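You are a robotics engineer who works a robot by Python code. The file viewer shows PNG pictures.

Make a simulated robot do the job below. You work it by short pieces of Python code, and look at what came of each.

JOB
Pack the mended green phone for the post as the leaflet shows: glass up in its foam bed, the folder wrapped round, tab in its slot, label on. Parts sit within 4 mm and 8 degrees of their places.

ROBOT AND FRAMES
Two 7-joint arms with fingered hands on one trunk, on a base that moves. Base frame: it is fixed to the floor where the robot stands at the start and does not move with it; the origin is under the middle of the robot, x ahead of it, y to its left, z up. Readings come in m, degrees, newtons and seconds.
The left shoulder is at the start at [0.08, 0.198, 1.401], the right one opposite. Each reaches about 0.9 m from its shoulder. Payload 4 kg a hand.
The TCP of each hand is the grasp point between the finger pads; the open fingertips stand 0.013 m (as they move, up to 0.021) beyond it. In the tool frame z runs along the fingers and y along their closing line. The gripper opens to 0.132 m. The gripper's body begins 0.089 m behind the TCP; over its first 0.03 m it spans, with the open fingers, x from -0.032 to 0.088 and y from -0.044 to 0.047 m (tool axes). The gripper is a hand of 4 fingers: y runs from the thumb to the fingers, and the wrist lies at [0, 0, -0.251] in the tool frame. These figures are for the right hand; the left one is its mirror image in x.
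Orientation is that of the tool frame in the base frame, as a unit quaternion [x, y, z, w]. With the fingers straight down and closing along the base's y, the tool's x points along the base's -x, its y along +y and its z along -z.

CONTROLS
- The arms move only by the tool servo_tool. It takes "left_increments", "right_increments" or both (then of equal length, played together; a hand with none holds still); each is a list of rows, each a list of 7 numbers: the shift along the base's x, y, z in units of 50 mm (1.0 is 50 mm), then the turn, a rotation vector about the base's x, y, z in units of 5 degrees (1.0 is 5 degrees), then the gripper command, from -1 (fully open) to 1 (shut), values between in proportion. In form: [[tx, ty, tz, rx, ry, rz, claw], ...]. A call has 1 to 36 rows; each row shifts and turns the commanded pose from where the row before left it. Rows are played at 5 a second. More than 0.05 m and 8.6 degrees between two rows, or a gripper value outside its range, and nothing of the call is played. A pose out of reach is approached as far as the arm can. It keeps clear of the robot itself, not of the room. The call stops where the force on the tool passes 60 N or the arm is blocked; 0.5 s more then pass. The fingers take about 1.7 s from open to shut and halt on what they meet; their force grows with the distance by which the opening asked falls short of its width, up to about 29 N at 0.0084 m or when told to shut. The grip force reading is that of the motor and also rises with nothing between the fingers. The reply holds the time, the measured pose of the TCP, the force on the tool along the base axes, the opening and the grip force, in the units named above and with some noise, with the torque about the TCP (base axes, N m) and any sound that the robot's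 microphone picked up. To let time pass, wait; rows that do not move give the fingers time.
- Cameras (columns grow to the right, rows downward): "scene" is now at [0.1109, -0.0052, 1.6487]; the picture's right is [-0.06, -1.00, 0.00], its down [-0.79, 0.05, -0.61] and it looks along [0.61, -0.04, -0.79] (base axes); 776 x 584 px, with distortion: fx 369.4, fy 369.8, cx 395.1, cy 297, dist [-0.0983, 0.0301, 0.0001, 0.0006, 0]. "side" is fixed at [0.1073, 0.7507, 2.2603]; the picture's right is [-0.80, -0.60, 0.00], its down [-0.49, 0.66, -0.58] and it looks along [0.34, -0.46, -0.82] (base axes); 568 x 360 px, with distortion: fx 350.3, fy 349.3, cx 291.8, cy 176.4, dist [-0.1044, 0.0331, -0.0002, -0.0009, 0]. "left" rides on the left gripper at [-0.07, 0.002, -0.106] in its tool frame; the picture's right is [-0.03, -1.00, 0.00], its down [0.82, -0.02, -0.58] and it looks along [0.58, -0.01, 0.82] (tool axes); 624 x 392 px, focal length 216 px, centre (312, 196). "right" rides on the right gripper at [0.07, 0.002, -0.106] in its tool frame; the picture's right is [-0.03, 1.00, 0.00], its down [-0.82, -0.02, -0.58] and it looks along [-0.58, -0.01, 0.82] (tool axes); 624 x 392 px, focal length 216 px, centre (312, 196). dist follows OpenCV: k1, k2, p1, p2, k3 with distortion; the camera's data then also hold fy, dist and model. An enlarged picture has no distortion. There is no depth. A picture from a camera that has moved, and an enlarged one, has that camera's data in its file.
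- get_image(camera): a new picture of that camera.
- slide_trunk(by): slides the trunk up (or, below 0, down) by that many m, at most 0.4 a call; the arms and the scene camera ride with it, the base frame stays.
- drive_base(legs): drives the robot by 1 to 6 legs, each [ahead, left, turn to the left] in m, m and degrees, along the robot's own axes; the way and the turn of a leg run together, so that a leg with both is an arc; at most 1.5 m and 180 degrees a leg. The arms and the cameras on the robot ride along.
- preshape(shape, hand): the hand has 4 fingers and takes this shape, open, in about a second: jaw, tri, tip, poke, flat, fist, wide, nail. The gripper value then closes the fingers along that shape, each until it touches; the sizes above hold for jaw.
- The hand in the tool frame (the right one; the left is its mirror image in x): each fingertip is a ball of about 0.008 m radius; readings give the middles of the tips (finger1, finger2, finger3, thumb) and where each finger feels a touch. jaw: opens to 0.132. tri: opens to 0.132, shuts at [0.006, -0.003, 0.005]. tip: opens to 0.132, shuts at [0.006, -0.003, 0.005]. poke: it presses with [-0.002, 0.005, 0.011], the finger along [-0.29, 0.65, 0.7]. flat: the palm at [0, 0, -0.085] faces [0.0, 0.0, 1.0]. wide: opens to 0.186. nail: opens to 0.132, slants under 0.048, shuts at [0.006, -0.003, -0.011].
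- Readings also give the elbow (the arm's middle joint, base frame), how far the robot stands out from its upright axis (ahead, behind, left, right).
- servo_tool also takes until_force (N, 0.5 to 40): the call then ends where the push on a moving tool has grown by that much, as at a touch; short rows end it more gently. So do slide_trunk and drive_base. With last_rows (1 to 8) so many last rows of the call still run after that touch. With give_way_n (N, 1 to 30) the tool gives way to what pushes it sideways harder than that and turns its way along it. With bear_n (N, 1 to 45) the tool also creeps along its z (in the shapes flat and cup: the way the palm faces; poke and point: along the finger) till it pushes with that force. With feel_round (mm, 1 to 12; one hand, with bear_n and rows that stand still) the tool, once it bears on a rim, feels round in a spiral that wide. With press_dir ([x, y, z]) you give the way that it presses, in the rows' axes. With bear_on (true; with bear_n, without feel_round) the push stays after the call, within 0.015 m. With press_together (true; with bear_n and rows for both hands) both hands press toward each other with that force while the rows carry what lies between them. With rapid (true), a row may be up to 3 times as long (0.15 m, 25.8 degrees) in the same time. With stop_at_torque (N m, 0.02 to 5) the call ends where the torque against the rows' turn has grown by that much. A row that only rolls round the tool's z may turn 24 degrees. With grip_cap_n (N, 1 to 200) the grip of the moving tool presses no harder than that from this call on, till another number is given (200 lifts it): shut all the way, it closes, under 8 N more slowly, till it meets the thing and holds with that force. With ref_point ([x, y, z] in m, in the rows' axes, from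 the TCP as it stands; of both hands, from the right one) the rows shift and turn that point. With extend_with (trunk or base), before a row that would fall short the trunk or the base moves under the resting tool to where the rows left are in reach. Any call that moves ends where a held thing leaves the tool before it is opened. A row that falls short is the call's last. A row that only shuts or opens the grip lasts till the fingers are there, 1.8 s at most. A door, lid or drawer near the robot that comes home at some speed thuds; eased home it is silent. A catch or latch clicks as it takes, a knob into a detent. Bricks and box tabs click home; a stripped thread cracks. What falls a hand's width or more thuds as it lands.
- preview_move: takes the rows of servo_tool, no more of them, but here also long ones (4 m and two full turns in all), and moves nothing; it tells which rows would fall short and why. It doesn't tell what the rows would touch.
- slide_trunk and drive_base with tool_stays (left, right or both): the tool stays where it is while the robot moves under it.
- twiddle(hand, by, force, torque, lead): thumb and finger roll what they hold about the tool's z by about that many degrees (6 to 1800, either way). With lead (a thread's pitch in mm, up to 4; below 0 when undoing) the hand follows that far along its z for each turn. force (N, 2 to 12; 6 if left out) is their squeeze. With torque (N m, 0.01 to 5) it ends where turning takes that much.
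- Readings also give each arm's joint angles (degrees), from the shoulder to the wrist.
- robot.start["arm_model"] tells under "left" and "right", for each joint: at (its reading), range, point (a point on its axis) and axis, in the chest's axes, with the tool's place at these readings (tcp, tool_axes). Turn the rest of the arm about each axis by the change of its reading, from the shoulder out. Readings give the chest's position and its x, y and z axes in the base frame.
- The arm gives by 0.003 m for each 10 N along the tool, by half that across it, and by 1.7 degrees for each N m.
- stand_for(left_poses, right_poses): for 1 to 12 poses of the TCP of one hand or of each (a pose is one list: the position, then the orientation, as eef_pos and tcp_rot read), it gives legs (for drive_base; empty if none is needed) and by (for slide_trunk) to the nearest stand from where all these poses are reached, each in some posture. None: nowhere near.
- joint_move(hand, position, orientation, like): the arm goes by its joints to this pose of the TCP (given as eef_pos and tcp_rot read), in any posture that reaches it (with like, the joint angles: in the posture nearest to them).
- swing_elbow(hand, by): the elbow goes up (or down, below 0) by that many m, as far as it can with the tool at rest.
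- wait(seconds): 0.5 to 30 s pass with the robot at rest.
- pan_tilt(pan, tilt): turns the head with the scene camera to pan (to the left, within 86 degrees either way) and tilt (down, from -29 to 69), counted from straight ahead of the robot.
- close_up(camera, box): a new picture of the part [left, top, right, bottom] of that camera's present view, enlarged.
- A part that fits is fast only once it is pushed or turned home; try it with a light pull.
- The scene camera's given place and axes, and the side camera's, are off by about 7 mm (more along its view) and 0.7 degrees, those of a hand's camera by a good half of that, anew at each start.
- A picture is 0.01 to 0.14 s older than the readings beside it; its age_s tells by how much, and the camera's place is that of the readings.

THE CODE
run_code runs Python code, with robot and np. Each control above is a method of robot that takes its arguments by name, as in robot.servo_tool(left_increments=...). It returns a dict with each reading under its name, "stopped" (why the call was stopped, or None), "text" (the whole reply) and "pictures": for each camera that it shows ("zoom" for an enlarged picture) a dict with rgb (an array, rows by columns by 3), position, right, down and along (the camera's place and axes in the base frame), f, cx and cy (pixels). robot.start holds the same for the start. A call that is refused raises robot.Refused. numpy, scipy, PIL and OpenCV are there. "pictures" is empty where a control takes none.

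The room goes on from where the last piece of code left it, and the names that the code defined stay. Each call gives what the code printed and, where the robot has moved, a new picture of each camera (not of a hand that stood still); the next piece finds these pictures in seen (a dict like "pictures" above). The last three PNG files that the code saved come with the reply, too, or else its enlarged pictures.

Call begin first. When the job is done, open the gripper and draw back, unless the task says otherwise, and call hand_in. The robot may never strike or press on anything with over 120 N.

Request:
begin()

```text
The code runs in /workdir/runs/start0.
t: 0.0
left_eef_pos: [0.3586, 0.1486, 0.9873]
left_tcp_rot: [0.0, 1.0, 0.0, 0.0]
left_force: [-0.5, -0.1, -0.4]
left_moment: [0.0, 0.02, -0.03]
left_grip_width: 0.1316
left_grip_force: 0.1
left_shape: jaw
left_fingertips: [[-0.0181, 0.0732, 0.0052], [0.0179, 0.0741, 0.0046], [0.018, -0.0745, 0.0046], [-0.0178, -0.0743, 0.0047]]
left_joint angles: [-10.1, -49.2, 78.0, 82.5, 122.4, 144.8, -137.5]
left_elbow: [0.0659, 0.2024, 1.161]
right_eef_pos: [0.35, -0.1652, 1.0526]
right_tcp_rot: [-0.001, 1.0, 0.0, 0.0]
right_force: [0.0, -0.5, -0.1]
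right_moment: [0.01, 0.01, -0.03]
right_grip_width: 0.1321
right_grip_force: 0.2
right_shape: jaw
right_fingertips: [[0.018, 0.0742, 0.0049], [-0.0182, 0.0742, 0.0054], [-0.0181, -0.0741, 0.0052], [0.0178, -0.0738, 0.0056]]
right_joint angles: [-6.7, -56.8, 92.1, 82.6, 106.3, 163.3, 23.1]
right_elbow: [0.0651, -0.1986, 1.195]
trunk travel left (down, up): [-0.811, 0.029]
robot x, y, heading: [0.0001, 0.0028, 0.0]
stands out: [0.454, 0.275, 0.281, 0.275]
chest position: [0.0009, 0.0002, 1.4009]
chest axes: [[1.0, 0.0, -0.0008], [0.0, 1.0, 0.0], [0.0008, 0.0, 1.0]]
head pan, tilt: [-3.7, 52.3]
at 0 s; pictures: scene, right, left, side
```

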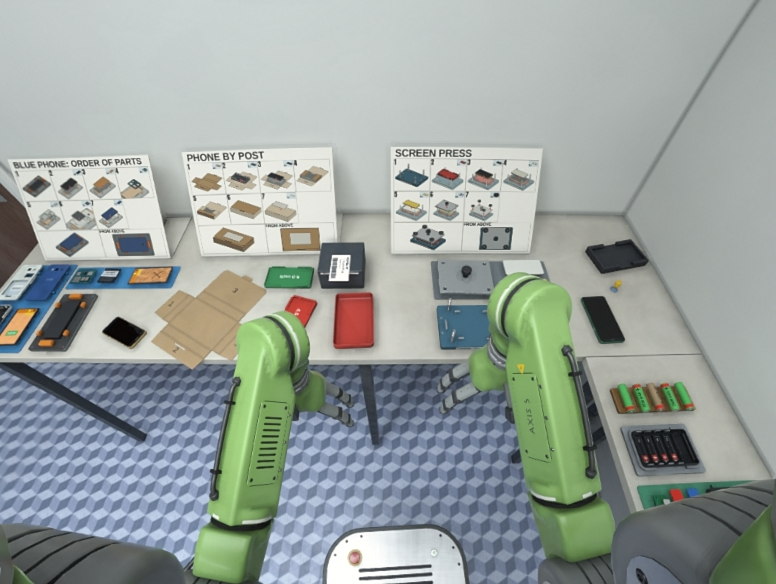

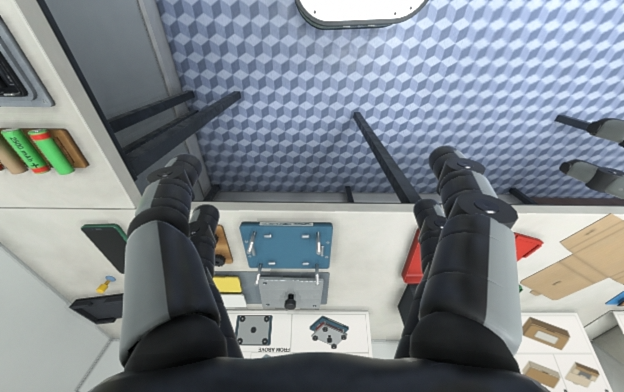

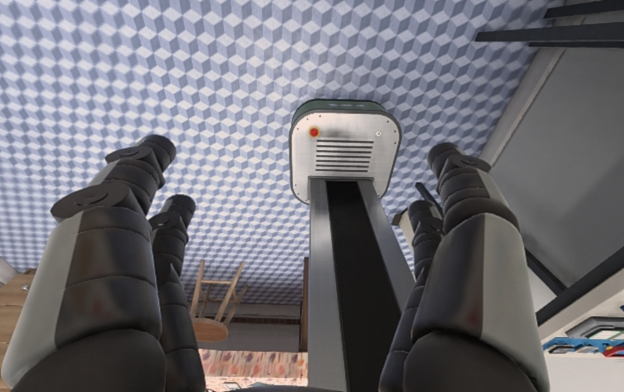

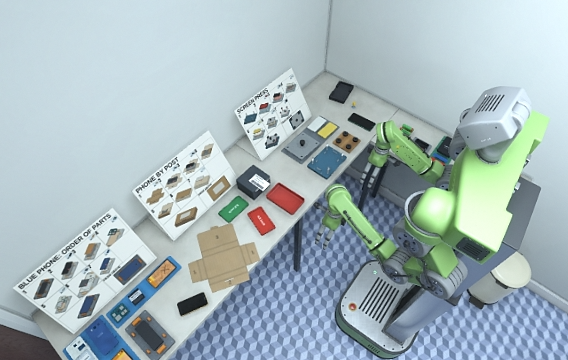

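```python
from PIL import Image
import json
def save(p,name):
    Image.fromarray(np.asarray(p['rgb']).astype(np.uint8)).save(name)
r=robot.close_up(camera='scene',box=[175,140,345,265]); save(r['pictures']['zoom'],'a.png')
print(r['text'])
r=robot.close_up(camera='scene',box=[90,230,390,380]); save(r['pictures']['zoom'],'b.png')
r=robot.close_up(camera='scene',box=[540,220,700,360]); save(r['pictures']['zoom'],'c.png')
print({k:v for k,v in r['pictures']['zoom'].items() if k!='rgb'}, r['pictures']['zoom']['rgb'].shape)
print(robot.start.keys()); print(robot.start['arm_model'])
```

```text
4.28 times; it has an f, cx and cy of its own
{'position': array([ 0.1109, -0.0052,  1.6487]), 'right': array([-0.0645, -0.9979,  0.    ]), 'down': array([-0.7902,  0.051 , -0.6107]), 'along': array([ 0.6094, -0.0394, -0.7918]), 'f': 1450.8, 'cx': -536.7, 'cy': 321.0, 'age_s': 0.118} (584, 776, 3)
dict_keys(['stopped', 'text', 't', 'left_eef_pos', 'left_tcp_rot', 'left_force', 'left_moment', 'left_grip_width', 'left_grip_force', 'left_shape', 'left_fingertips', 'left_joint angles', 'left_elbow', 'right_eef_pos', 'right_tcp_rot', 'right_force', 'right_moment', 'right_grip_width', 'right_grip_force', 'right_shape', 'right_fingertips', 'right_joint angles', 'right_elbow', 'trunk travel left (down, up)', 'robot x, y, heading', 'stands out', 'chest position', 'chest axes', 'head pan, tilt', 'pictures', 'arm_model'])
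{'left': {'at': [-10.06, -49.24, 77.95, 82.54, 122.43, 144.75, -137.51], 'range': [[-107.0, 107.0], [-66.0, 124.0], [-26.0, 95.0], [2.0, 147.0], [-164.0, 164.0], [-164.0, 164.0], [-172.0, 172.0]], 'point': [[0.0788, 0.1976, 0.1002], [0.0789, 0.1976, 0.0002], [-0.0463, 0.2198, -0.1096], [0.0644, 0.2002, -0.2394], [0.1669, 0.182, -0.2376], [0.3572, 0.1482, -0.1622], [0.3573, 0.1482, -0.2322]], 'axis': [[-0.0008, 0.0, 1.0], [-0.1746, -0.9846, -0.0001], [-0.1746, -0.9846, -0.0001], [-0.1746, -0.9846, -0.0001], [-0.9174, 0.1627, -0.3632], [-0.6391, 0.585, 0.4993], [-0.0011, 0.0003, 1.0]], 'slides': [False, False, False, False, False, False, False], 'tcp': [0.3575, 0.1482, -0.4135], 'tool_axes': [[-1.0, -0.0001, -0.0011], [-0.0001, 1.0, -0.0003], [0.0011, -0.0003, -1.0]]}, 'right': {'at': [-6.73, -56.82, 92.12, 82.62, 106.32, 163.34, 23.05], 'range': [[-107.0, 107.0], [-66.0, 124.0], [-26.0, 95.0], [2.0, 147.0], [-164.0, 164.0], [-164.0, 164.0], [-172.0, 172.0]], 'point': [[0.0788, -0.1975, 0.1003], [0.0789, -0.1975, 0.0002], [-0.0606, -0.214, -0.0918], [0.0651, -0.1991, -0.2079], [0.1675, -0.187, -0.194], [0.3495, -0.1655, -0.0967], [0.3495, -0.1656, -0.1667]], 'axis': [[0.0008, 0.0, -1.0], [0.1173, -0.9931, 0.0001], [0.1173, -0.9931, 0.0001], [0.1173, -0.9931, 0.0001], [0.8772, 0.1036, 0.4689], [0.7972, 0.339, -0.4996], [0.0008, -0.0001, -1.0]], 'slides': [False, False, False, False, False, False, False], 'tcp': [0.3497, -0.1656, -0.3481], 'tool_axes': [[-1.0, 0.0, -0.0008], [0.0, 1.0, -0.0001], [0.0008, -0.0001, -1.0]]}}
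at 0 s; pictures: a.png, b.png, c.png
```

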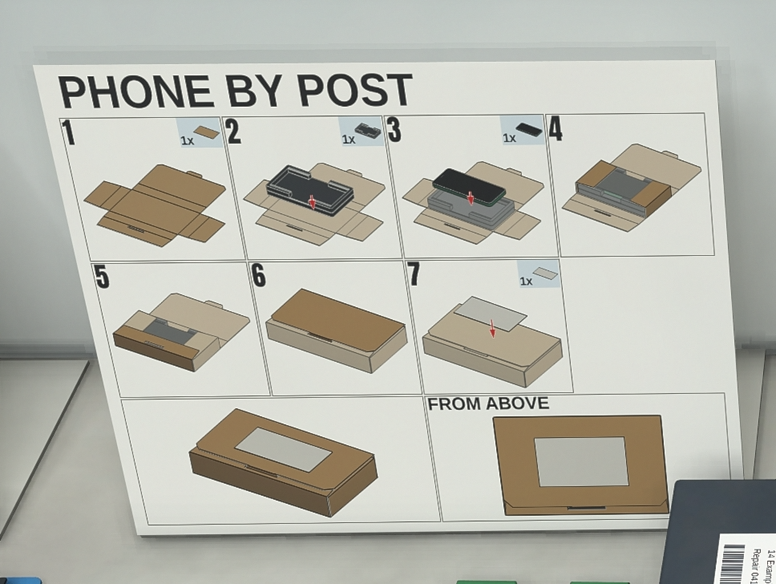

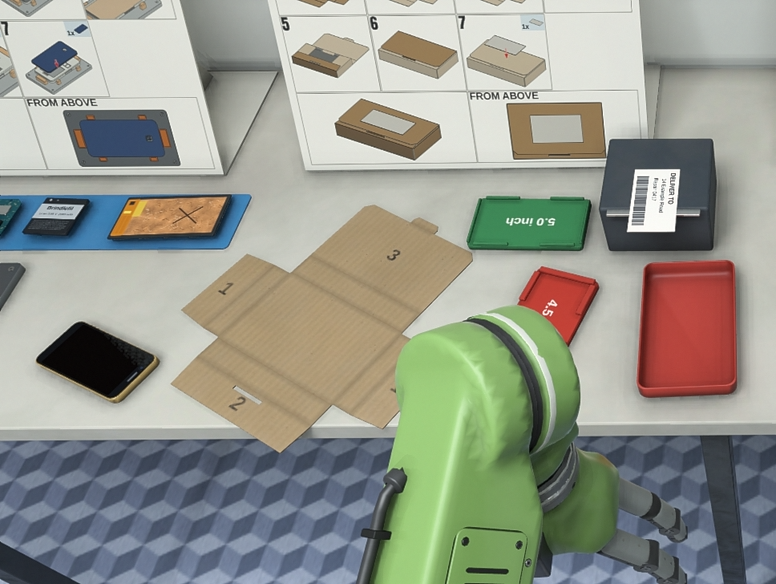

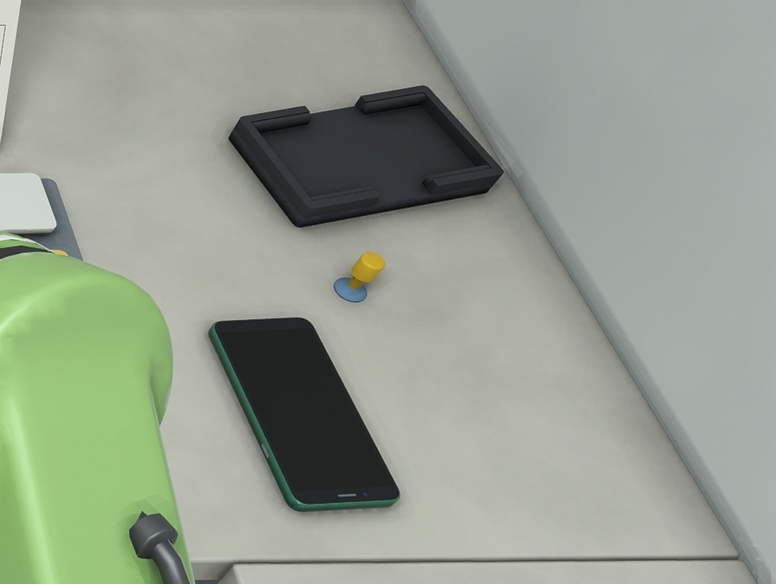

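```python
r=robot.close_up(camera='scene',box=[182,160,262,222]); save(r['pictures']['zoom'],'a.png')
r=robot.close_up(camera='scene',box=[255,158,335,220]); save(r['pictures']['zoom'],'b.png')
r=robot.close_up(camera='scene',box=[195,190,340,260]); save(r['pictures']['zoom'],'c.png')
for k,p in robot.start['pictures'].items(): print(k,{a:b for a,b in p.items() if a!='rgb'})
```

```text
scene {'position': array([ 0.1109, -0.0052,  1.6487]), 'right': array([-0.0645, -0.9979,  0.    ]), 'down': array([-0.7902,  0.051 , -0.6107]), 'along': array([ 0.6094, -0.0394, -0.7918]), 'f': 369.4, 'cx': 395.1, 'cy': 297.0, 'fy': 369.8, 'dist': array([-0.0983,  0.0301,  0.0001,  0.0006,  0.    ]), 'model': 'radial', 'age_s': 0.118}
right {'position': array([ 0.2795, -0.1638,  1.1589]), 'right': array([2.530e-02, 9.997e-01, 4.000e-04]), 'down': array([ 0.8158, -0.0209,  0.5779]), 'along': array([ 0.5777, -0.0143, -0.8161]), 'f': 215.5, 'cx': 312.0, 'cy': 196.0, 'age_s': 0.122}
left {'position': array([0.4288, 0.1497, 1.0936]), 'right': array([ 0.0255, -0.9997, -0.0014]), 'down': array([-0.8152, -0.0216,  0.5788]), 'along': array([-0.5787, -0.0137, -0.8154]), 'f': 215.5, 'cx': 312.0, 'cy': 196.0, 'age_s': 0.107}
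side {'position': array([0.1073, 0.7507, 2.2603]), 'right': array([-0.8025, -0.5967,  0.    ]), 'down': array([-0.4878,  0.6561, -0.5758]), 'along': array([ 0.3435, -0.462 , -0.8176]), 'f': 350.3, 'cx': 291.8, 'cy': 176.4, 'fy': 349.3, 'dist': array([-0.1044,  0.0331, -0.0002, -0.0009,  0.    ]), 'model': 'radial', 'age_s': 0.117}
at 0 s; pictures: a.png, b.png, c.png
```

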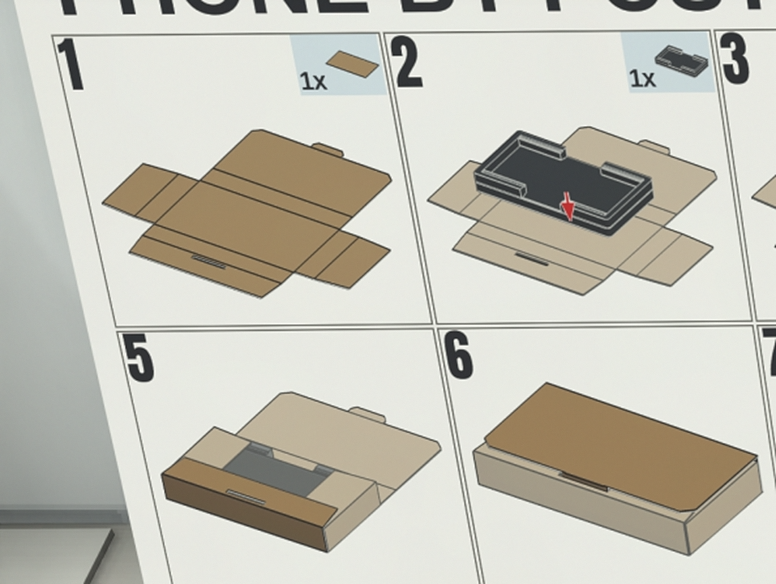

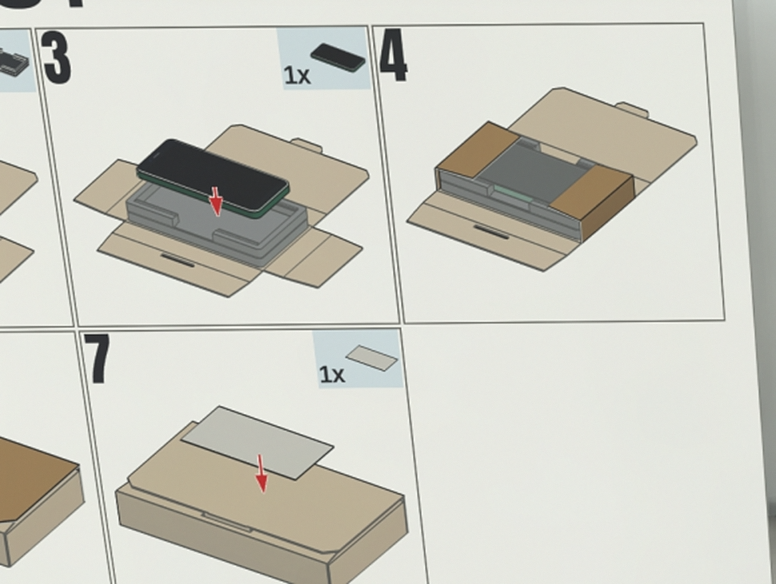

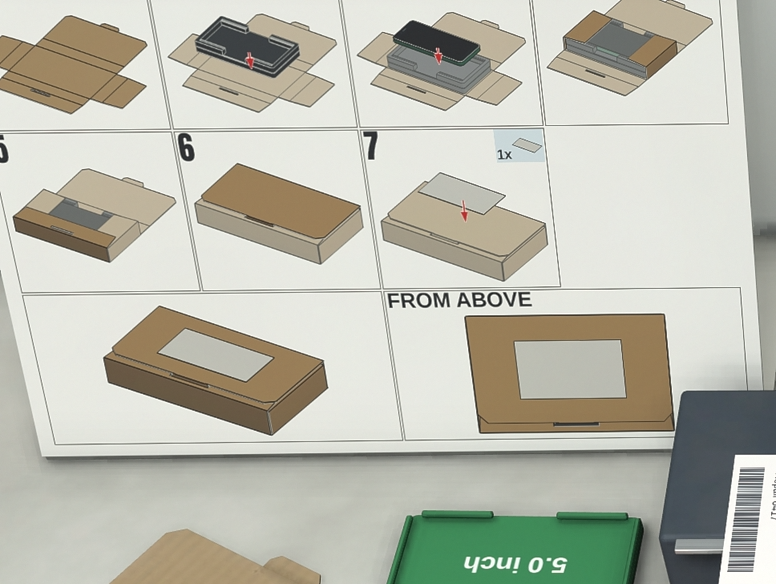

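```python
import cv2
from scipy.spatial.transform import Rotation as Rot
np.set_printoptions(precision=4,suppress=True,linewidth=160)
def ray(p,u,v):
    if 'dist' in p and p['dist'] is not None:
        K=np.array([[p['f'],0,p['cx']],[0,p.get('fy',p['f']),p['cy']],[0,0,1.]])
        xy=cv2.undistortPointsIter(np.array([[[u,v]]],float),K,np.array(p['dist'],float),None,None,(3,50,1e-9))[0,0]
    else:
        xy=np.array([(u-p['cx'])/p['f'],(v-p['cy'])/p['f']])
    d=np.array(p['along'])+xy[0]*np.array(p['right'])+xy[1]*np.array(p['down'])
    return np.array(p['position'],float),d/np.linalg.norm(d)
def onz(p,u,v,z):
    o,d=ray(p,u,v); return o+d*(z-o[2])/d[2]
def tri(*obs):
    A=np.zeros((3,3));b=np.zeros(3);rs=[]
    for p,u,v in obs:
        o,d=ray(p,u,v);M=np.eye(3)-np.outer(d,d);A+=M;b+=M@o;rs.append((o,M))
    X=np.linalg.solve(A,b)
    return X,[round(float(np.linalg.norm(M@(X-o))),4) for o,M in rs]
def proj(p,X):
    X=np.atleast_2d(X)-np.array(p['position'])
    x=X@np.array(p['right']);y=X@np.array(p['down']);z=X@np.array(p['along'])
    x=x/z;y=y/z
    if 'dist' in p and p['dist'] is not None:
        k1,k2,p1,p2,k3=p['dist'];r2=x*x+y*y;s=1+k1*r2+k2*r2*r2+k3*r2**3
        x,y=x*s+2*p1*x*y+p2*(r2+2*x*x),y*s+p1*(r2+2*y*y)+2*p2*x*y
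    return np.stack([p['f']*x+p['cx'],p.get('fy',p['f'])*y+p['cy']],1)
def zoom(cam,box,name=None):
    p=robot.close_up(camera=cam,box=[int(round(b)) for b in box])['pictures']['zoom']
    if name: save(p,name)
    return p
S0=robot.start['pictures']
z1=zoom('side',[170,160,310,300],'a.png')
z2=zoom('side',[300,70,420,190],'b.png')
z3=zoom('scene',[140,235,390,380],'c.png')
```

```text
at 0 s; pictures: a.png, b.png, c.png
```

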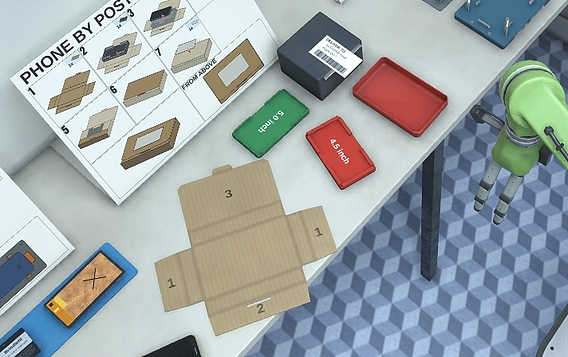

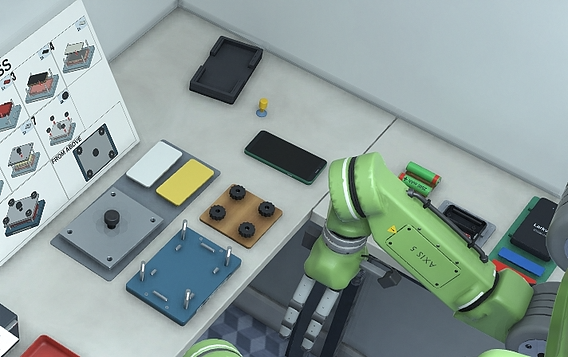

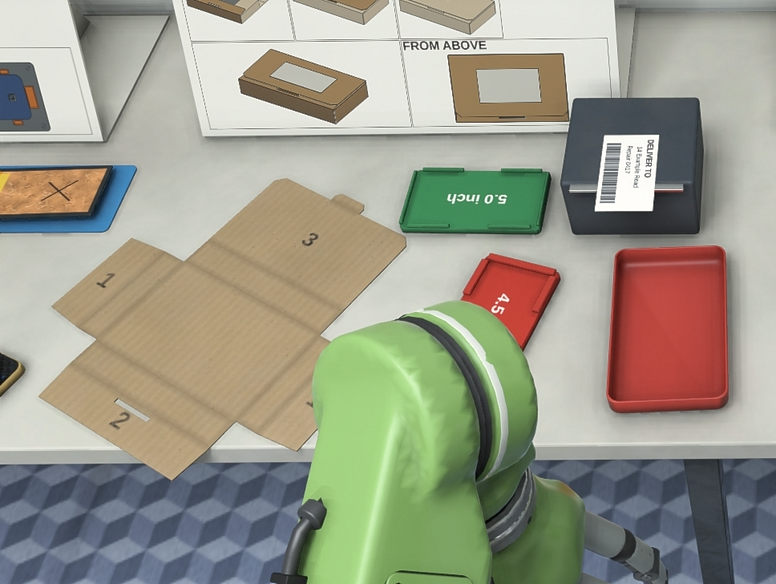

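```python
pairs={'f1 far-left':((52,305),(166,317)),'f1 far':((132,238),(154,262)),'f2 left':((39,397),(216,335)),'f2 right':((172,479),(310,302)),'f1 right near':((298,450),(337,254))}
for k,(a,b) in pairs.items(): print(k,tri((z3,*a),(z1,*b)))
zc=zoom('scene',[540,220,700,360])
print('cup',tri((zc,350,290),(z2,261,113)))
print('phone',tri((zc,304,413),(z2,286,156)))
print('bed',tri((zc,365,152),(z2,227,68)))
print('label',tri((z3,628,172),(z1,335,53)))
```

```text
f1 far-left (array([0.7142, 0.6289, 0.8382]), [0.0097, 0.0097])
f1 far (array([0.7918, 0.5774, 0.8417]), [0.0048, 0.0048])
f2 left (array([0.6212, 0.6038, 0.8413]), [0.0039, 0.0039])
f2 right (array([0.5368, 0.4716, 0.8377]), [0.005, 0.005])
f1 right near (array([0.558 , 0.3785, 0.8313]), [0.0072, 0.0072])
cup (array([ 0.7202, -0.6787,  0.8333]), [0.0061, 0.0061])
phone (array([ 0.6207, -0.6051,  0.831 ]), [0.0046, 0.0046])
bed (array([ 0.8346, -0.7307,  0.854 ]), [0.0064, 0.0064])
label (array([0.7814, 0.1003, 0.9148]), [0.0028, 0.0028])
at 0 s; pictures: 011_zoom.png
```

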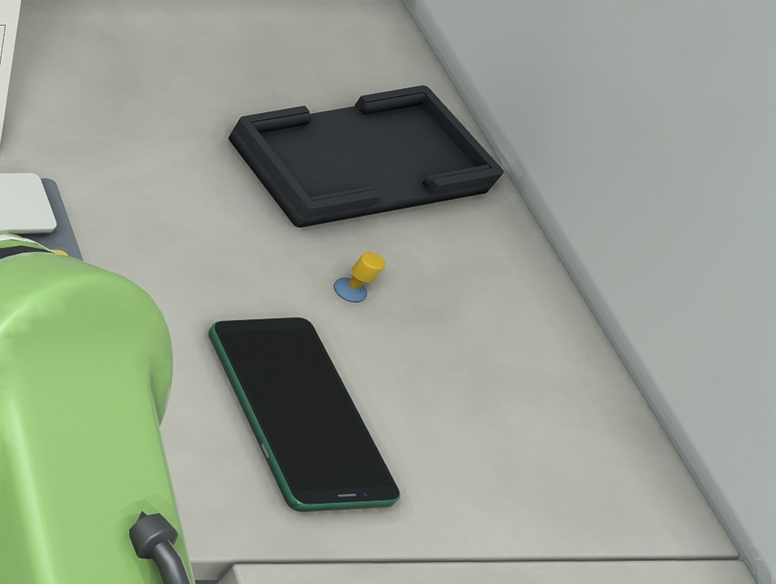

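```python
r=robot.pan_tilt(pan=-55,tilt=55); print(r['pictures'].keys())
pR=robot.get_image(camera='scene')['pictures']['scene']; save(pR,'a.png')
r=robot.pan_tilt(pan=55,tilt=55)
pL=robot.get_image(camera='scene')['pictures']['scene']; save(pL,'b.png')
r=robot.pan_tilt(pan=0,tilt=52)
print(r['text'])
```

```text
dict_keys([])
t: 5.5
left_eef_pos: [0.3584, 0.1487, 0.9869]
left_tcp_rot: [0.0, 1.0, 0.0, -0.001]
left_force: [0.8, 0.2, 0.0]
left_moment: [-0.03, 0.0, -0.01]
left_grip_width: 0.1316
left_grip_force: 0.0
left_shape: jaw
left_fingertips: [[-0.0181, 0.0732, 0.0052], [0.0179, 0.0741, 0.0046], [0.018, -0.0745, 0.0046], [-0.0178, -0.0743, 0.0047]]
left_joint angles: [-10.1, -49.2, 77.9, 82.5, 122.5, 144.7, -137.5]
left_elbow: [0.0659, 0.2024, 1.161]
right_eef_pos: [0.3498, -0.1652, 1.0521]
right_tcp_rot: [-0.001, 1.0, 0.0, -0.001]
right_force: [0.2, -0.4, -0.5]
right_moment: [0.0, 0.05, 0.01]
right_grip_width: 0.1321
right_grip_force: 0.1
right_shape: jaw
right_fingertips: [[0.018, 0.0742, 0.0049], [-0.0182, 0.0742, 0.0054], [-0.0181, -0.0741, 0.0052], [0.0178, -0.0738, 0.0056]]
right_joint angles: [-6.7, -56.8, 92.0, 82.6, 106.3, 163.3, 23.1]
right_elbow: [0.0651, -0.1986, 1.195]
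trunk travel left (down, up): [-0.811, 0.029]
robot x, y, heading: [0.0001, 0.0028, 0.0]
stands out: [0.454, 0.275, 0.281, 0.275]
chest position: [0.0009, 0.0002, 1.4009]
chest axes: [[1.0, 0.0, -0.0008], [0.0, 1.0, 0.0], [0.0008, 0.0, 1.0]]
head pan, tilt: [0.0, 52.0]
at 6 s; pictures: scene, side, a.png, b.png
```

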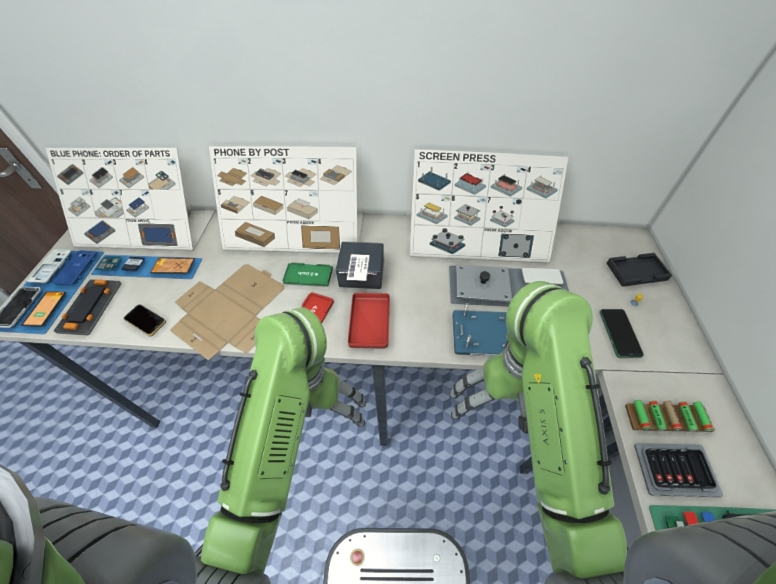

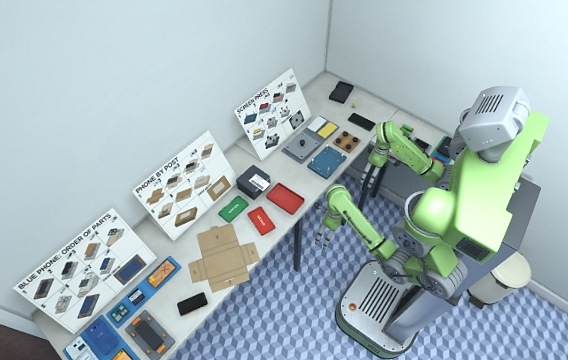

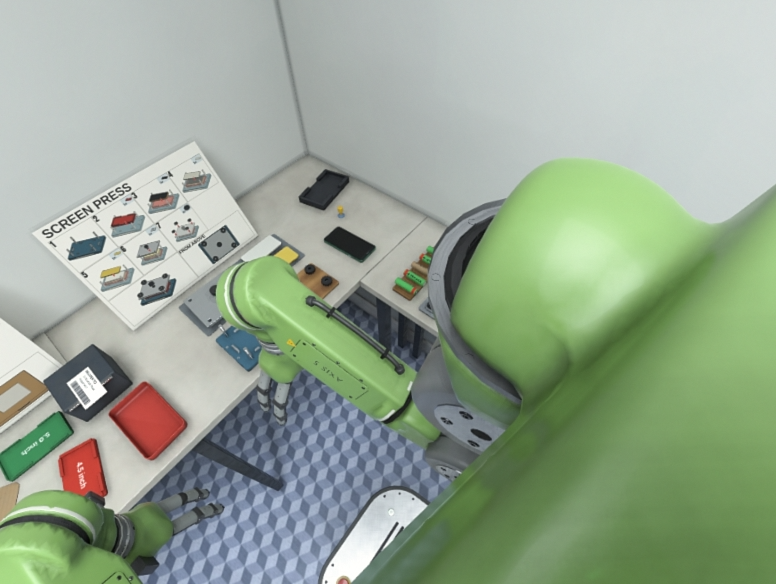

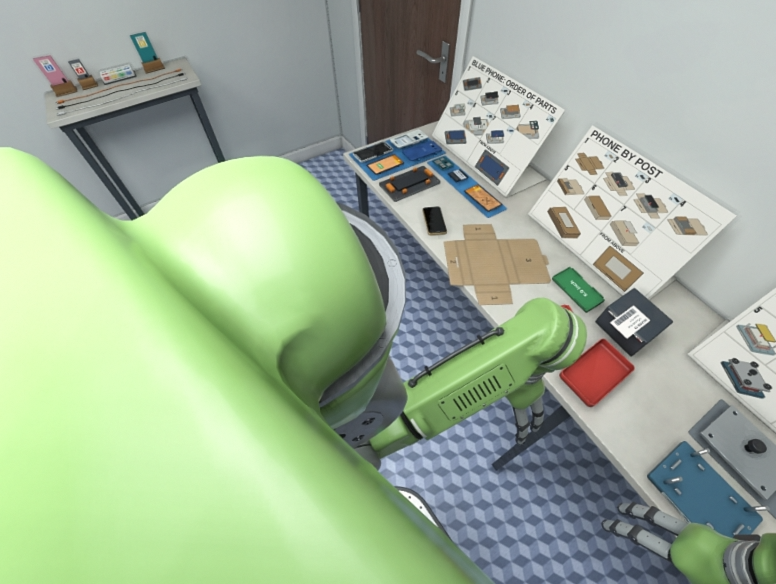

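```python
last=r
def upd(r):
    global last
    if 'left_eef_pos' in r: last=r
    return r
def pos(h): return np.array(last[h+'_eef_pos'],float)
def rot(h): return Rot.from_quat(last[h+'_tcp_rot'])
DOWN=Rot.from_quat([0,1,0,0])
def yawR(deg): return Rot.from_euler('z',deg,degrees=True)*DOWN
def pose(p,R): return list(map(float,p))+list(map(float,R.as_quat()))
G={'left':-1.0,'right':-1.0}
def brief(r=None,hs=('left','right')):
    r=r or last
    print('t',r['t'],'stopped',r['stopped'],'base',r['robot x, y, heading'],'chest z',r['chest position'][2])
    for h in hs:
        R=Rot.from_quat(r[h+'_tcp_rot']).as_matrix()
        print(' ',h,np.array(r[h+'_eef_pos']),'z',R[:,2].round(3),'y',R[:,1].round(3),'F',r[h+'_force'],'w',r[h+'_grip_width'],'gf',r[h+'_grip_force'],'q',r[h+'_joint angles'])
    extra=[l for l in r['text'].split('\n') if not (l.startswith('left_') or l.startswith('right_') or l.split(':')[0] in ('t','trunk travel left (down, up)','robot x, y, heading','stands out','chest position','chest axes','head pan, tilt')) or 'touch' in l]
    if extra: print('  >>',' | '.join(extra))
def mkrows(p0,R0,p1,R1,g,step=0.03,astep=6.0,n=None):
    d=np.array(p1)-p0; rv=(R1*R0.inv()).as_rotvec(degrees=True)
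    if n is None: n=int(max(1,np.ceil(np.linalg.norm(d)/step-1e-9),np.ceil(np.linalg.norm(rv)/astep-1e-9)))
    return [list(map(float,d/n/0.05))+list(map(float,rv/n/5))+[float(g)] for i in range(n)]
def move(h,p=None,R=None,g=None,step=0.03,astep=6.0,hold=0,**kw):
    if g is not None: G[h]=g
    p=pos(h) if p is None else np.array(p,float); R=rot(h) if R is None else R
    rows=mkrows(pos(h),rot(h),p,R,G[h],step,astep)+[[0]*6+[G[h]]]*hold
    for i in range(0,len(rows),36):
        r=upd(robot.servo_tool(**{h+'_increments':rows[i:i+36]},**kw))
        if r['stopped']: break
    return r
def prev(h,p,R):
    rows=mkrows(pos(h),rot(h),p,R,G[h],0.05,8)
    if len(rows)>36: rows=mkrows(pos(h),rot(h),p,R,G[h],n=36)
    return robot.preview_move(**{h+'_increments':rows})['text']
ZT=0.835
for (u,v) in [(228,135),(428,87),(503,172),(300,212)]: print('bed top',onz(zc,u,v,ZT+0.02))
for (u,v) in [(207,322),(308,316),(403,500),(291,506)]: print('phone',onz(zc,u,v,ZT+0.009))
for (u,v) in [(410,15),(510,175),(738,557)]: print('wall',onz(zc,u,v,ZT))
for (u,v) in [(586,358),(640,510),(10,362),(400,362)]: print('edge',onz(S0['scene'],u,v,ZT))
for (u,v) in [(375,444),(143,438),(515,460),(330,545),(400,526),(465,560)]: print('floor',onz(S0['scene'],u,v,0),onz(S0['scene'],u,v,0.25))
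for yaw in (-80,-70,100):
  print(yaw,robot.stand_for(right_poses=[pose([0.83,-0.73,0.845],yawR(yaw)),pose([0.83,-0.73,0.95],yawR(yaw))])['text'])
```

```text
bed top [ 0.8637 -0.6414  0.855 ]
bed top [ 0.9054 -0.8194  0.855 ]
bed top [ 0.8123 -0.8323  0.855 ]
bed top [ 0.7829 -0.6636  0.855 ]
phone [ 0.6958 -0.5648  0.844 ]
phone [ 0.6964 -0.6376  0.844 ]
phone [ 0.5472 -0.6357  0.844 ]
phone [ 0.5475 -0.5624  0.844 ]
wall [ 1.0117 -0.8659  0.835 ]
wall [ 0.8266 -0.8569  0.835 ]
wall [ 0.4982 -0.8342  0.835 ]
edge [ 0.5119 -0.5147  0.835 ]
edge [ 0.1658 -0.5023  0.835 ]
edge [0.5874 0.9805 0.835 ]
edge [ 0.5354 -0.0447  0.835 ]
floor [0.5776 0.0527 0.    ] [0.5068 0.0439 0.25  ]
floor [0.6471 1.109  0.    ] [0.5658 0.9401 0.25  ]
floor [ 0.4653 -0.5439  0.    ] [ 0.4116 -0.4623  0.25  ]
floor [0.2019 0.2388 0.    ] [0.1881 0.2018 0.25  ]
floor [ 0.2521 -0.0332  0.    ] [ 0.2306 -0.029   0.25  ]
floor [ 0.1196 -0.2684  0.    ] [ 0.1183 -0.2285  0.25  ]
-80 legs: [[0.375, -0.225, 0.0]]
by: -0.2
-70 legs: [[0.375, -0.225, 0.0]]
by: -0.2
100 legs: [[0.375, -0.225, 0.0]]
by: -0.2
at 6 s; pictures: scene, side
```

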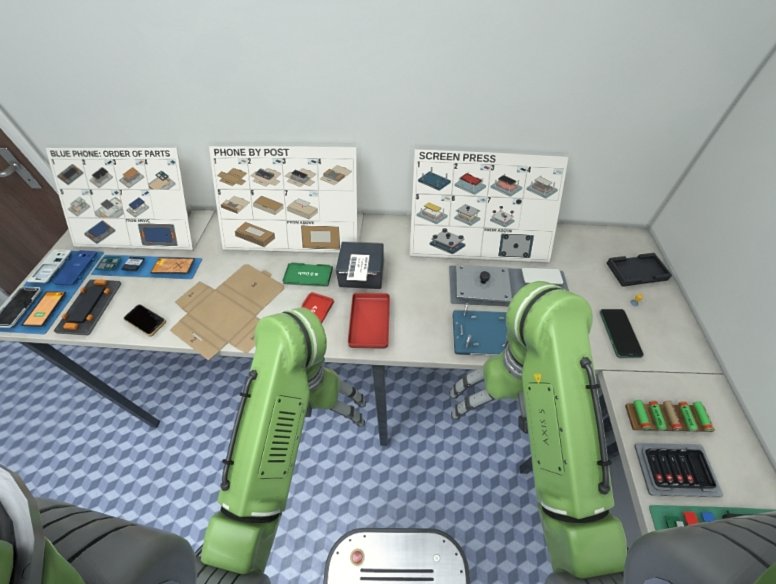

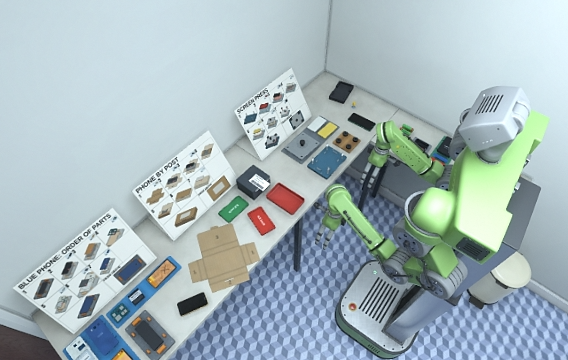

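```python
from scipy.optimize import least_squares
AM=robot.start['arm_model']
def fk(h,q,allp=False):
    m=AM[h]; R=np.eye(3); t=np.zeros(3); pts=[]
    for i in range(7):
        a=np.array(m['axis'][i]);a=a/np.linalg.norm(a);p=np.array(m['point'][i])
        pts.append(R@p+t)
        Ri=Rot.from_rotvec(a*np.radians(q[i]-m['at'][i])).as_matrix()
        t=R@(p-Ri@p)+t; R=R@Ri
    P=R@np.array(m['tcp'])+t; Rt=R@np.array(m['tool_axes']).T
    return (P,Rt,np.array(pts)) if allp else (P,Rt)
def ik(h,p,R,base=None,cz=None,q0=None,tries=1):
    base=last['robot x, y, heading'] if base is None else base; cz=last['chest position'][2] if cz is None else cz
    Rb=Rot.from_euler('z',base[2],degrees=True); c=np.array([base[0],base[1],cz])
    pl=Rb.inv().apply(np.array(p)-c); Rl=(Rb.inv()*R).as_matrix()
    rg=np.array(AM[h]['range']); q0=np.array(last[h+'_joint angles'] if q0 is None else q0,float)
    best=None
    for k in range(tries):
        qs=np.clip(q0,rg[:,0]+1.1,rg[:,1]-1.1) if k==0 else rg[:,0]+2+np.random.rand(7)*(rg[:,1]-rg[:,0]-4)
        def f(q):
            P,Rt=fk(h,q); return np.r_[(P-pl)*10,Rot.from_matrix(Rt@Rl.T).as_rotvec(),(q-qs)*2e-5]
        s=least_squares(f,qs,bounds=(rg[:,0]+1,rg[:,1]-1))
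        e=np.linalg.norm(s.fun[:6])
        if best is None or e<best[0]-1e-3: best=(e,s.x)
        if e<3e-3: break
    e,q=best
    pts=Rb.apply(fk(h,q,True)[2])+c
    return round(e,4),q.round(0),pts
for base in ([0.30,-0.19,0],[0.28,-0.17,-15],[0.28,-0.17,10],[0.25,-0.17,0]):
  for cz in (1.28,1.2):
    for z in (0.845,0.95,1.0):
        e,q,pts=ik('right',[0.84,-0.74,z],yawR(-80),base,cz,tries=4)
        print(base,cz,z,e,q,pts[3].round(2))
```

```text
[0.3, -0.19, 0] 1.28 0.845 0.0 [ 37.  40.  21.  34. 141. 117.  93.] [ 0.6  -0.55  1.1 ]
[0.3, -0.19, 0] 1.28 0.95 0.0 [ 37.  41.  29.  39. 125. 142.  77.] [ 0.6  -0.56  1.13]
[0.3, -0.19, 0] 1.28 1.0 0.0 [ 37.  44.  31.  40. 114. 155.  67.] [ 0.61 -0.56  1.15]
[0.3, -0.19, 0] 1.2 0.845 0.0 [ 37.  40.  28.  38. 129. 136.  82.] [ 0.6  -0.56  1.04]
[0.3, -0.19, 0] 1.2 0.95 0.0 [ 37.  47.  33.  38. 107. 163.  59.] [ 0.61 -0.57  1.09]
[0.3, -0.19, 0] 1.2 1.0 0.0 [ 37.  50.  44.  24. 107. 163.  59.] [ 0.61 -0.57  1.14]
[0.28, -0.17, -15] 1.28 0.845 0.0885 [ 19.  73. -12.  19. 153.  90. 110.] [ 0.58 -0.56  1.18]
[0.28, -0.17, -15] 1.28 0.95 0.0073 [ 19.  83. -12.  19. 145. 109. 101.] [ 0.59 -0.57  1.24]
[0.28, -0.17, -15] 1.28 1.0 0.0001 [ 19.  80.  -3.  22. 138. 121.  95.] [ 0.58 -0.57  1.25]
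[0.28, -0.17, -15] 1.2 0.845 0.0205 [ 19.  81. -12.  19. 147. 105. 103.] [ 0.58 -0.57  1.15]
[0.28, -0.17, -15] 1.2 0.95 0.0001 [ 19.  81.  -2.  22. 135. 126.  92.] [ 0.59 -0.57  1.18]
[0.28, -0.17, -15] 1.2 1.0 0.0001 [ 19.  90.  -7.  20. 133. 130.  89.] [ 0.59 -0.57  1.22]
[0.28, -0.17, 10] 1.28 0.845 0.0 [ 51.  46.  16.  31. 143. 113.  92.] [ 0.61 -0.54  1.12]
[0.28, -0.17, 10] 1.28 0.95 0.0 [ 51.  46.  25.  36. 128. 137.  77.] [ 0.61 -0.54  1.14]
[0.28, -0.17, 10] 1.28 1.0 0.0 [ 51.  49.  27.  37. 119. 149.  68.] [ 0.62 -0.55  1.17]
[0.28, -0.17, 10] 1.2 0.845 0.0 [ 51.  45.  24.  35. 132. 132.  81.] [ 0.61 -0.54  1.06]
[0.28, -0.17, 10] 1.2 0.95 0.0 [ 51.  51.  28.  36. 113. 156.  62.] [ 0.62 -0.55  1.1 ]
[0.28, -0.17, 10] 1.2 1.0 0.0 [ 51.  56.  34.  28. 107. 163.  56.] [ 0.62 -0.55  1.14]
[0.25, -0.17, 0] 1.28 0.845 0.0449 [ 36.  73. -12.  19. 152.  93. 106.] [ 0.59 -0.56  1.18]
[0.25, -0.17, 0] 1.28 0.95 0.0 [ 36.  67.   6.  25. 139. 121.  93.] [ 0.59 -0.56  1.2 ]
[0.25, -0.17, 0] 1.28 1.0 0.0 [ 36.  68.   9.  27. 133. 130.  87.] [ 0.59 -0.56  1.21]
[0.25, -0.17, 0] 1.2 0.845 0.0 [ 36.  68.   2.  24. 142. 115.  96.] [ 0.59 -0.56  1.11]
[0.25, -0.17, 0] 1.2 0.95 0.0 [ 36.  70.   9.  27. 129. 136.  83.] [ 0.6  -0.56  1.15]
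[0.25, -0.17, 0] 1.2 1.0 0.0 [ 36.  76.   8.  26. 124. 143.  78.] [ 0.6  -0.56  1.18]
at 6 s; pictures: none, as the robot has not moved
```

```python
print(prev('left',[0.38,0.2,1.11],yawR(0)))
print(prev('right',[0.40,-0.25,1.12],yawR(-40)))
print(ik('left',[0.38,0.2,1.11],yawR(0))[:2], ik('right',[0.40,-0.25,1.12],yawR(-40))[:2])
```

```text
left hand would fall short: row 2, 3 (row 2: joint 3, 6 at its end (1 is at the shoulder); short by 0.008 m and 0.0 degrees; no clear posture reaches the last pose from here; it does with the base -0.141 m ahead and 0.141 to the left; it does with the tool turned by [11.0, -11.0, 0.0] degrees about the base axes; with extend_with the robot looks for a place from which the rows are in reach)
left fingertips at the last pose, as now bent (base frame): [[0.398, 0.273, 1.105], [0.362, 0.273, 1.105], [0.362, 0.125, 1.105], [0.398, 0.125, 1.105]]
right hand would fall short: row 2, 3, 4, 5, 6 (row 2: joint 3, 6 at its end (1 is at the shoulder); short by 0.021 m and 7.0 degrees; no clear posture reaches the last pose from here; it does with the base -0.141 m ahead and 0.141 to the left; it does with the tool turned by [-10.0, -11.0, 0.0] degrees about the base axes; with extend_with the robot looks for a place from which the rows are in reach)
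right fingertips at the last pose, as now bent (base frame): [[0.435, -0.182, 1.116], [0.462, -0.205, 1.116], [0.367, -0.318, 1.116], [0.339, -0.295, 1.116]]
(np.float64(0.1716), array([  -0.,  -55.,   94.,   88.,  107.,  163., -163.])) (np.float64(0.2006), array([ 10., -49.,  94.,  84., 107., 163.,  47.]))
at 6 s; pictures: scene, side
```

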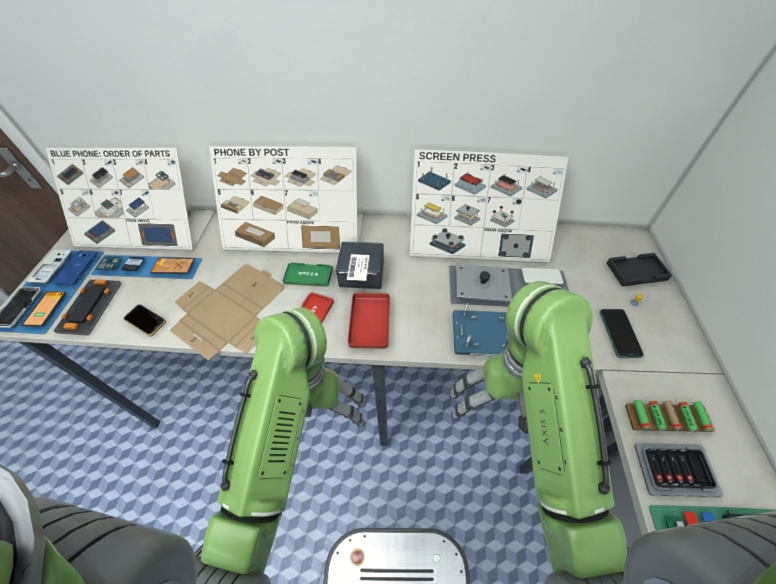

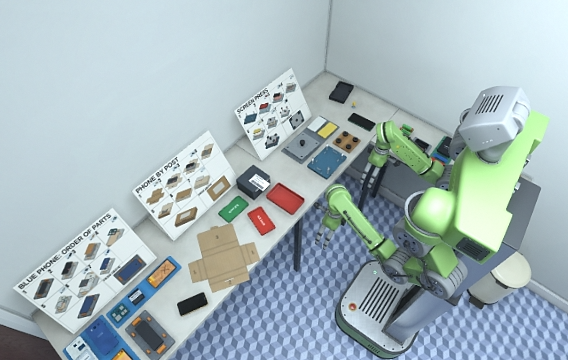

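```python
def tiltR(yaw,tilt,tdir=0):
    ax=Rot.from_euler('z',tdir,degrees=True).apply([0,-1,0])
    return Rot.from_rotvec(np.radians(tilt)*ax)*yawR(yaw)
print(prev('left',[0.46,0.22,1.13],tiltR(0,25)))
print(prev('right',[0.48,-0.33,1.13],tiltR(-50,22,-20)))
```

```text
every row is in reach
left fingertips at the last pose, as now bent (base frame): [[0.478, 0.293, 1.134], [0.446, 0.293, 1.118], [0.446, 0.145, 1.118], [0.478, 0.145, 1.134]]
right hand would fall short: row 4, 5, 6, 7 (row 4: the arm would meet the robot's body; short by 0.032 m and 8.0 degrees; another posture of the arm reaches the last pose; with extend_with the robot looks for a place from which the rows are in reach)
right fingertips at the last pose, as now bent (base frame): [[0.526, -0.269, 1.134], [0.547, -0.296, 1.146], [0.439, -0.393, 1.118], [0.418, -0.366, 1.106]]
at 6 s; pictures: scene, side
```

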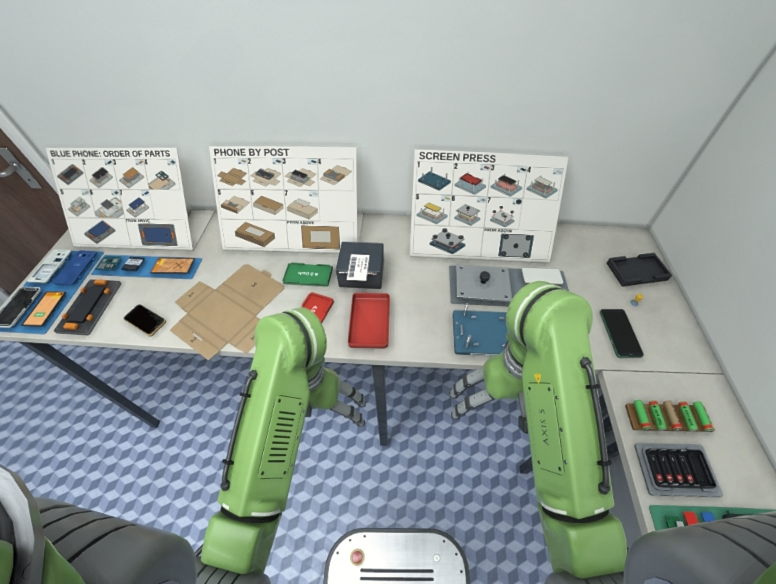

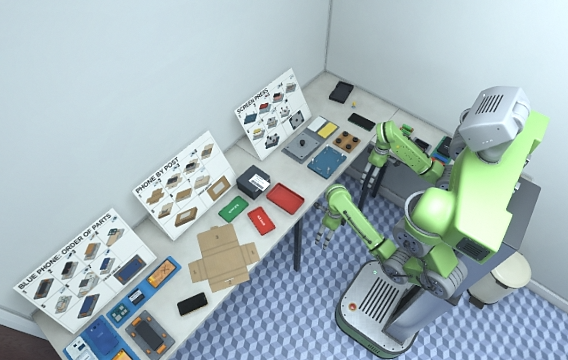

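```python
r=move('left',[0.46,0.22,1.13],tiltR(0,25)); brief(r)
for p,R in (([0.50,-0.2,1.08],tiltR(0,10)),([0.52,-0.3,1.08],tiltR(-30,10,-20)),([0.52,-0.4,1.08],tiltR(-50,5,-30))):
    print(prev('right',p,R))
```

```text
t 8.1 stopped None base [0.0001, 0.0028, 0.0] chest z 1.4009
  left [0.4596 0.2189 1.1297] z [ 0.427 -0.006 -0.904] y [ 0.003  1.    -0.005] F [0.0, 0.5, 0.1] w 0.1316 gf 0.1 q [4.8, -42.7, 84.3, 91.5, 130.1, 137.8, -146.1]
  right [ 0.35   -0.1651  1.0526] z [-0.002 -0.    -1.   ] y [-0.002  1.     0.   ] F [0.0, 0.2, -1.0] w 0.1321 gf 0.0 q [-6.7, -56.9, 92.2, 82.5, 106.3, 163.4, 23.0]
  >> left joints allow a turn about the tool's z of: [30.0, -340.0]
every row is in reach
right fingertips at the last pose, as now bent (base frame): [[0.484, -0.126, 1.072], [0.519, -0.126, 1.079], [0.519, -0.274, 1.079], [0.484, -0.274, 1.072]]
every row is in reach
right fingertips at the last pose, as now bent (base frame): [[0.543, -0.228, 1.074], [0.574, -0.246, 1.081], [0.5, -0.374, 1.076], [0.469, -0.356, 1.07]]
right hand would fall short: row 3, 4, 5, 6, 7 (row 3: the arm would meet the robot's body; short by 0.034 m and 6.0 degrees; another posture of the arm reaches the last pose; with extend_with the robot looks for a place from which the rows are in reach)
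right fingertips at the last pose, as now bent (base frame): [[0.566, -0.34, 1.076], [0.589, -0.367, 1.079], [0.476, -0.462, 1.074], [0.453, -0.435, 1.071]]
at 8 s; pictures: scene, left, side
```

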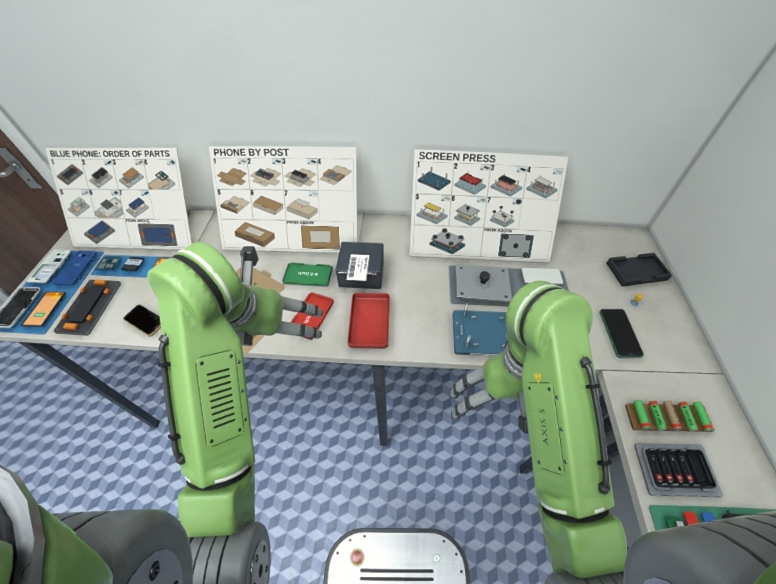

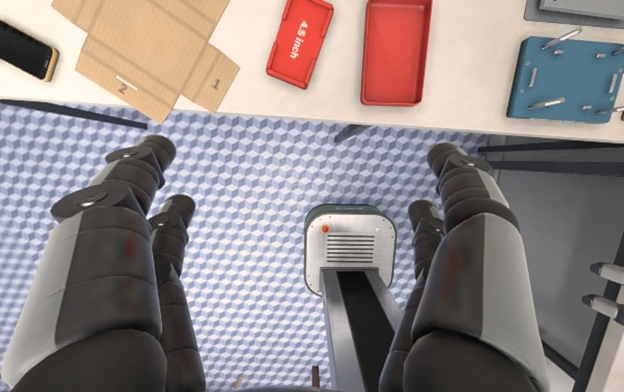

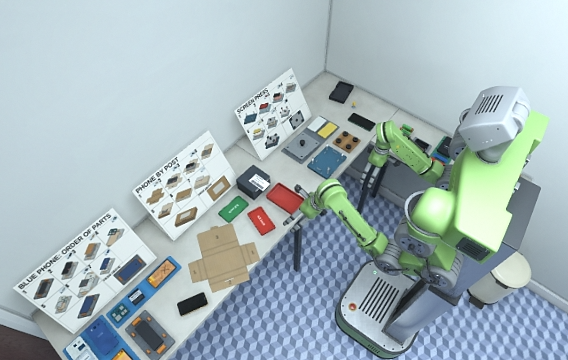

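```python
t=prev('right',[0.48,-0.26,1.08],tiltR(-30,10,-20)); print(t)
if t.startswith('every'):
    r=move('right',[0.48,-0.26,1.08],tiltR(-30,10,-20)); brief(r)
    r=upd(robot.drive_base(legs=[[0.27,-0.18,0]])); brief(r)
    r=upd(robot.pan_tilt(pan=-30,tilt=55))
```

```text
every row is in reach
right fingertips at the last pose, as now bent (base frame): [[0.503, -0.188, 1.075], [0.534, -0.206, 1.081], [0.46, -0.334, 1.076], [0.429, -0.316, 1.07]]
t 9.9 stopped None base [0.0001, 0.0028, 0.0] chest z 1.4064
  left [0.4602 0.2197 1.1297] z [ 0.427 -0.006 -0.904] y [ 0.003  1.    -0.005] F [-0.8, -0.8, 0.1] w 0.1316 gf 0.1 q [4.9, -41.8, 82.0, 92.9, 130.2, 137.7, -146.0]
  right [ 0.4822 -0.2612  1.0811] z [ 0.165 -0.061 -0.984] y [0.5   0.866 0.03 ] F [0.5, 1.3, -0.2] w 0.1321 gf 0.0 q [7.5, -24.5, 80.2, 68.2, 114.8, 151.1, 48.9]
  >> right joints allow a turn about the tool's z of: [130.0, -230.0]
t 12.7 stopped None base [0.2653, -0.1826, 0.0] chest z 1.4063
  left [0.7285 0.0348 1.1308] z [ 0.424 -0.001 -0.906] y [0.006 1.    0.001] F [-0.4, 0.4, 0.8] w 0.1316 gf 0.0 q [4.6, -41.9, 82.3, 92.5, 129.8, 137.9, -146.1]
  right [ 0.7516 -0.4443  1.0796] z [ 0.163 -0.061 -0.985] y [0.501 0.865 0.03 ] F [-0.6, -0.3, 0.7] w 0.1321 gf 0.1 q [7.5, -24.6, 80.0, 68.6, 115.0, 150.9, 48.9]
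at 14 s; pictures: scene, right, left, side
```

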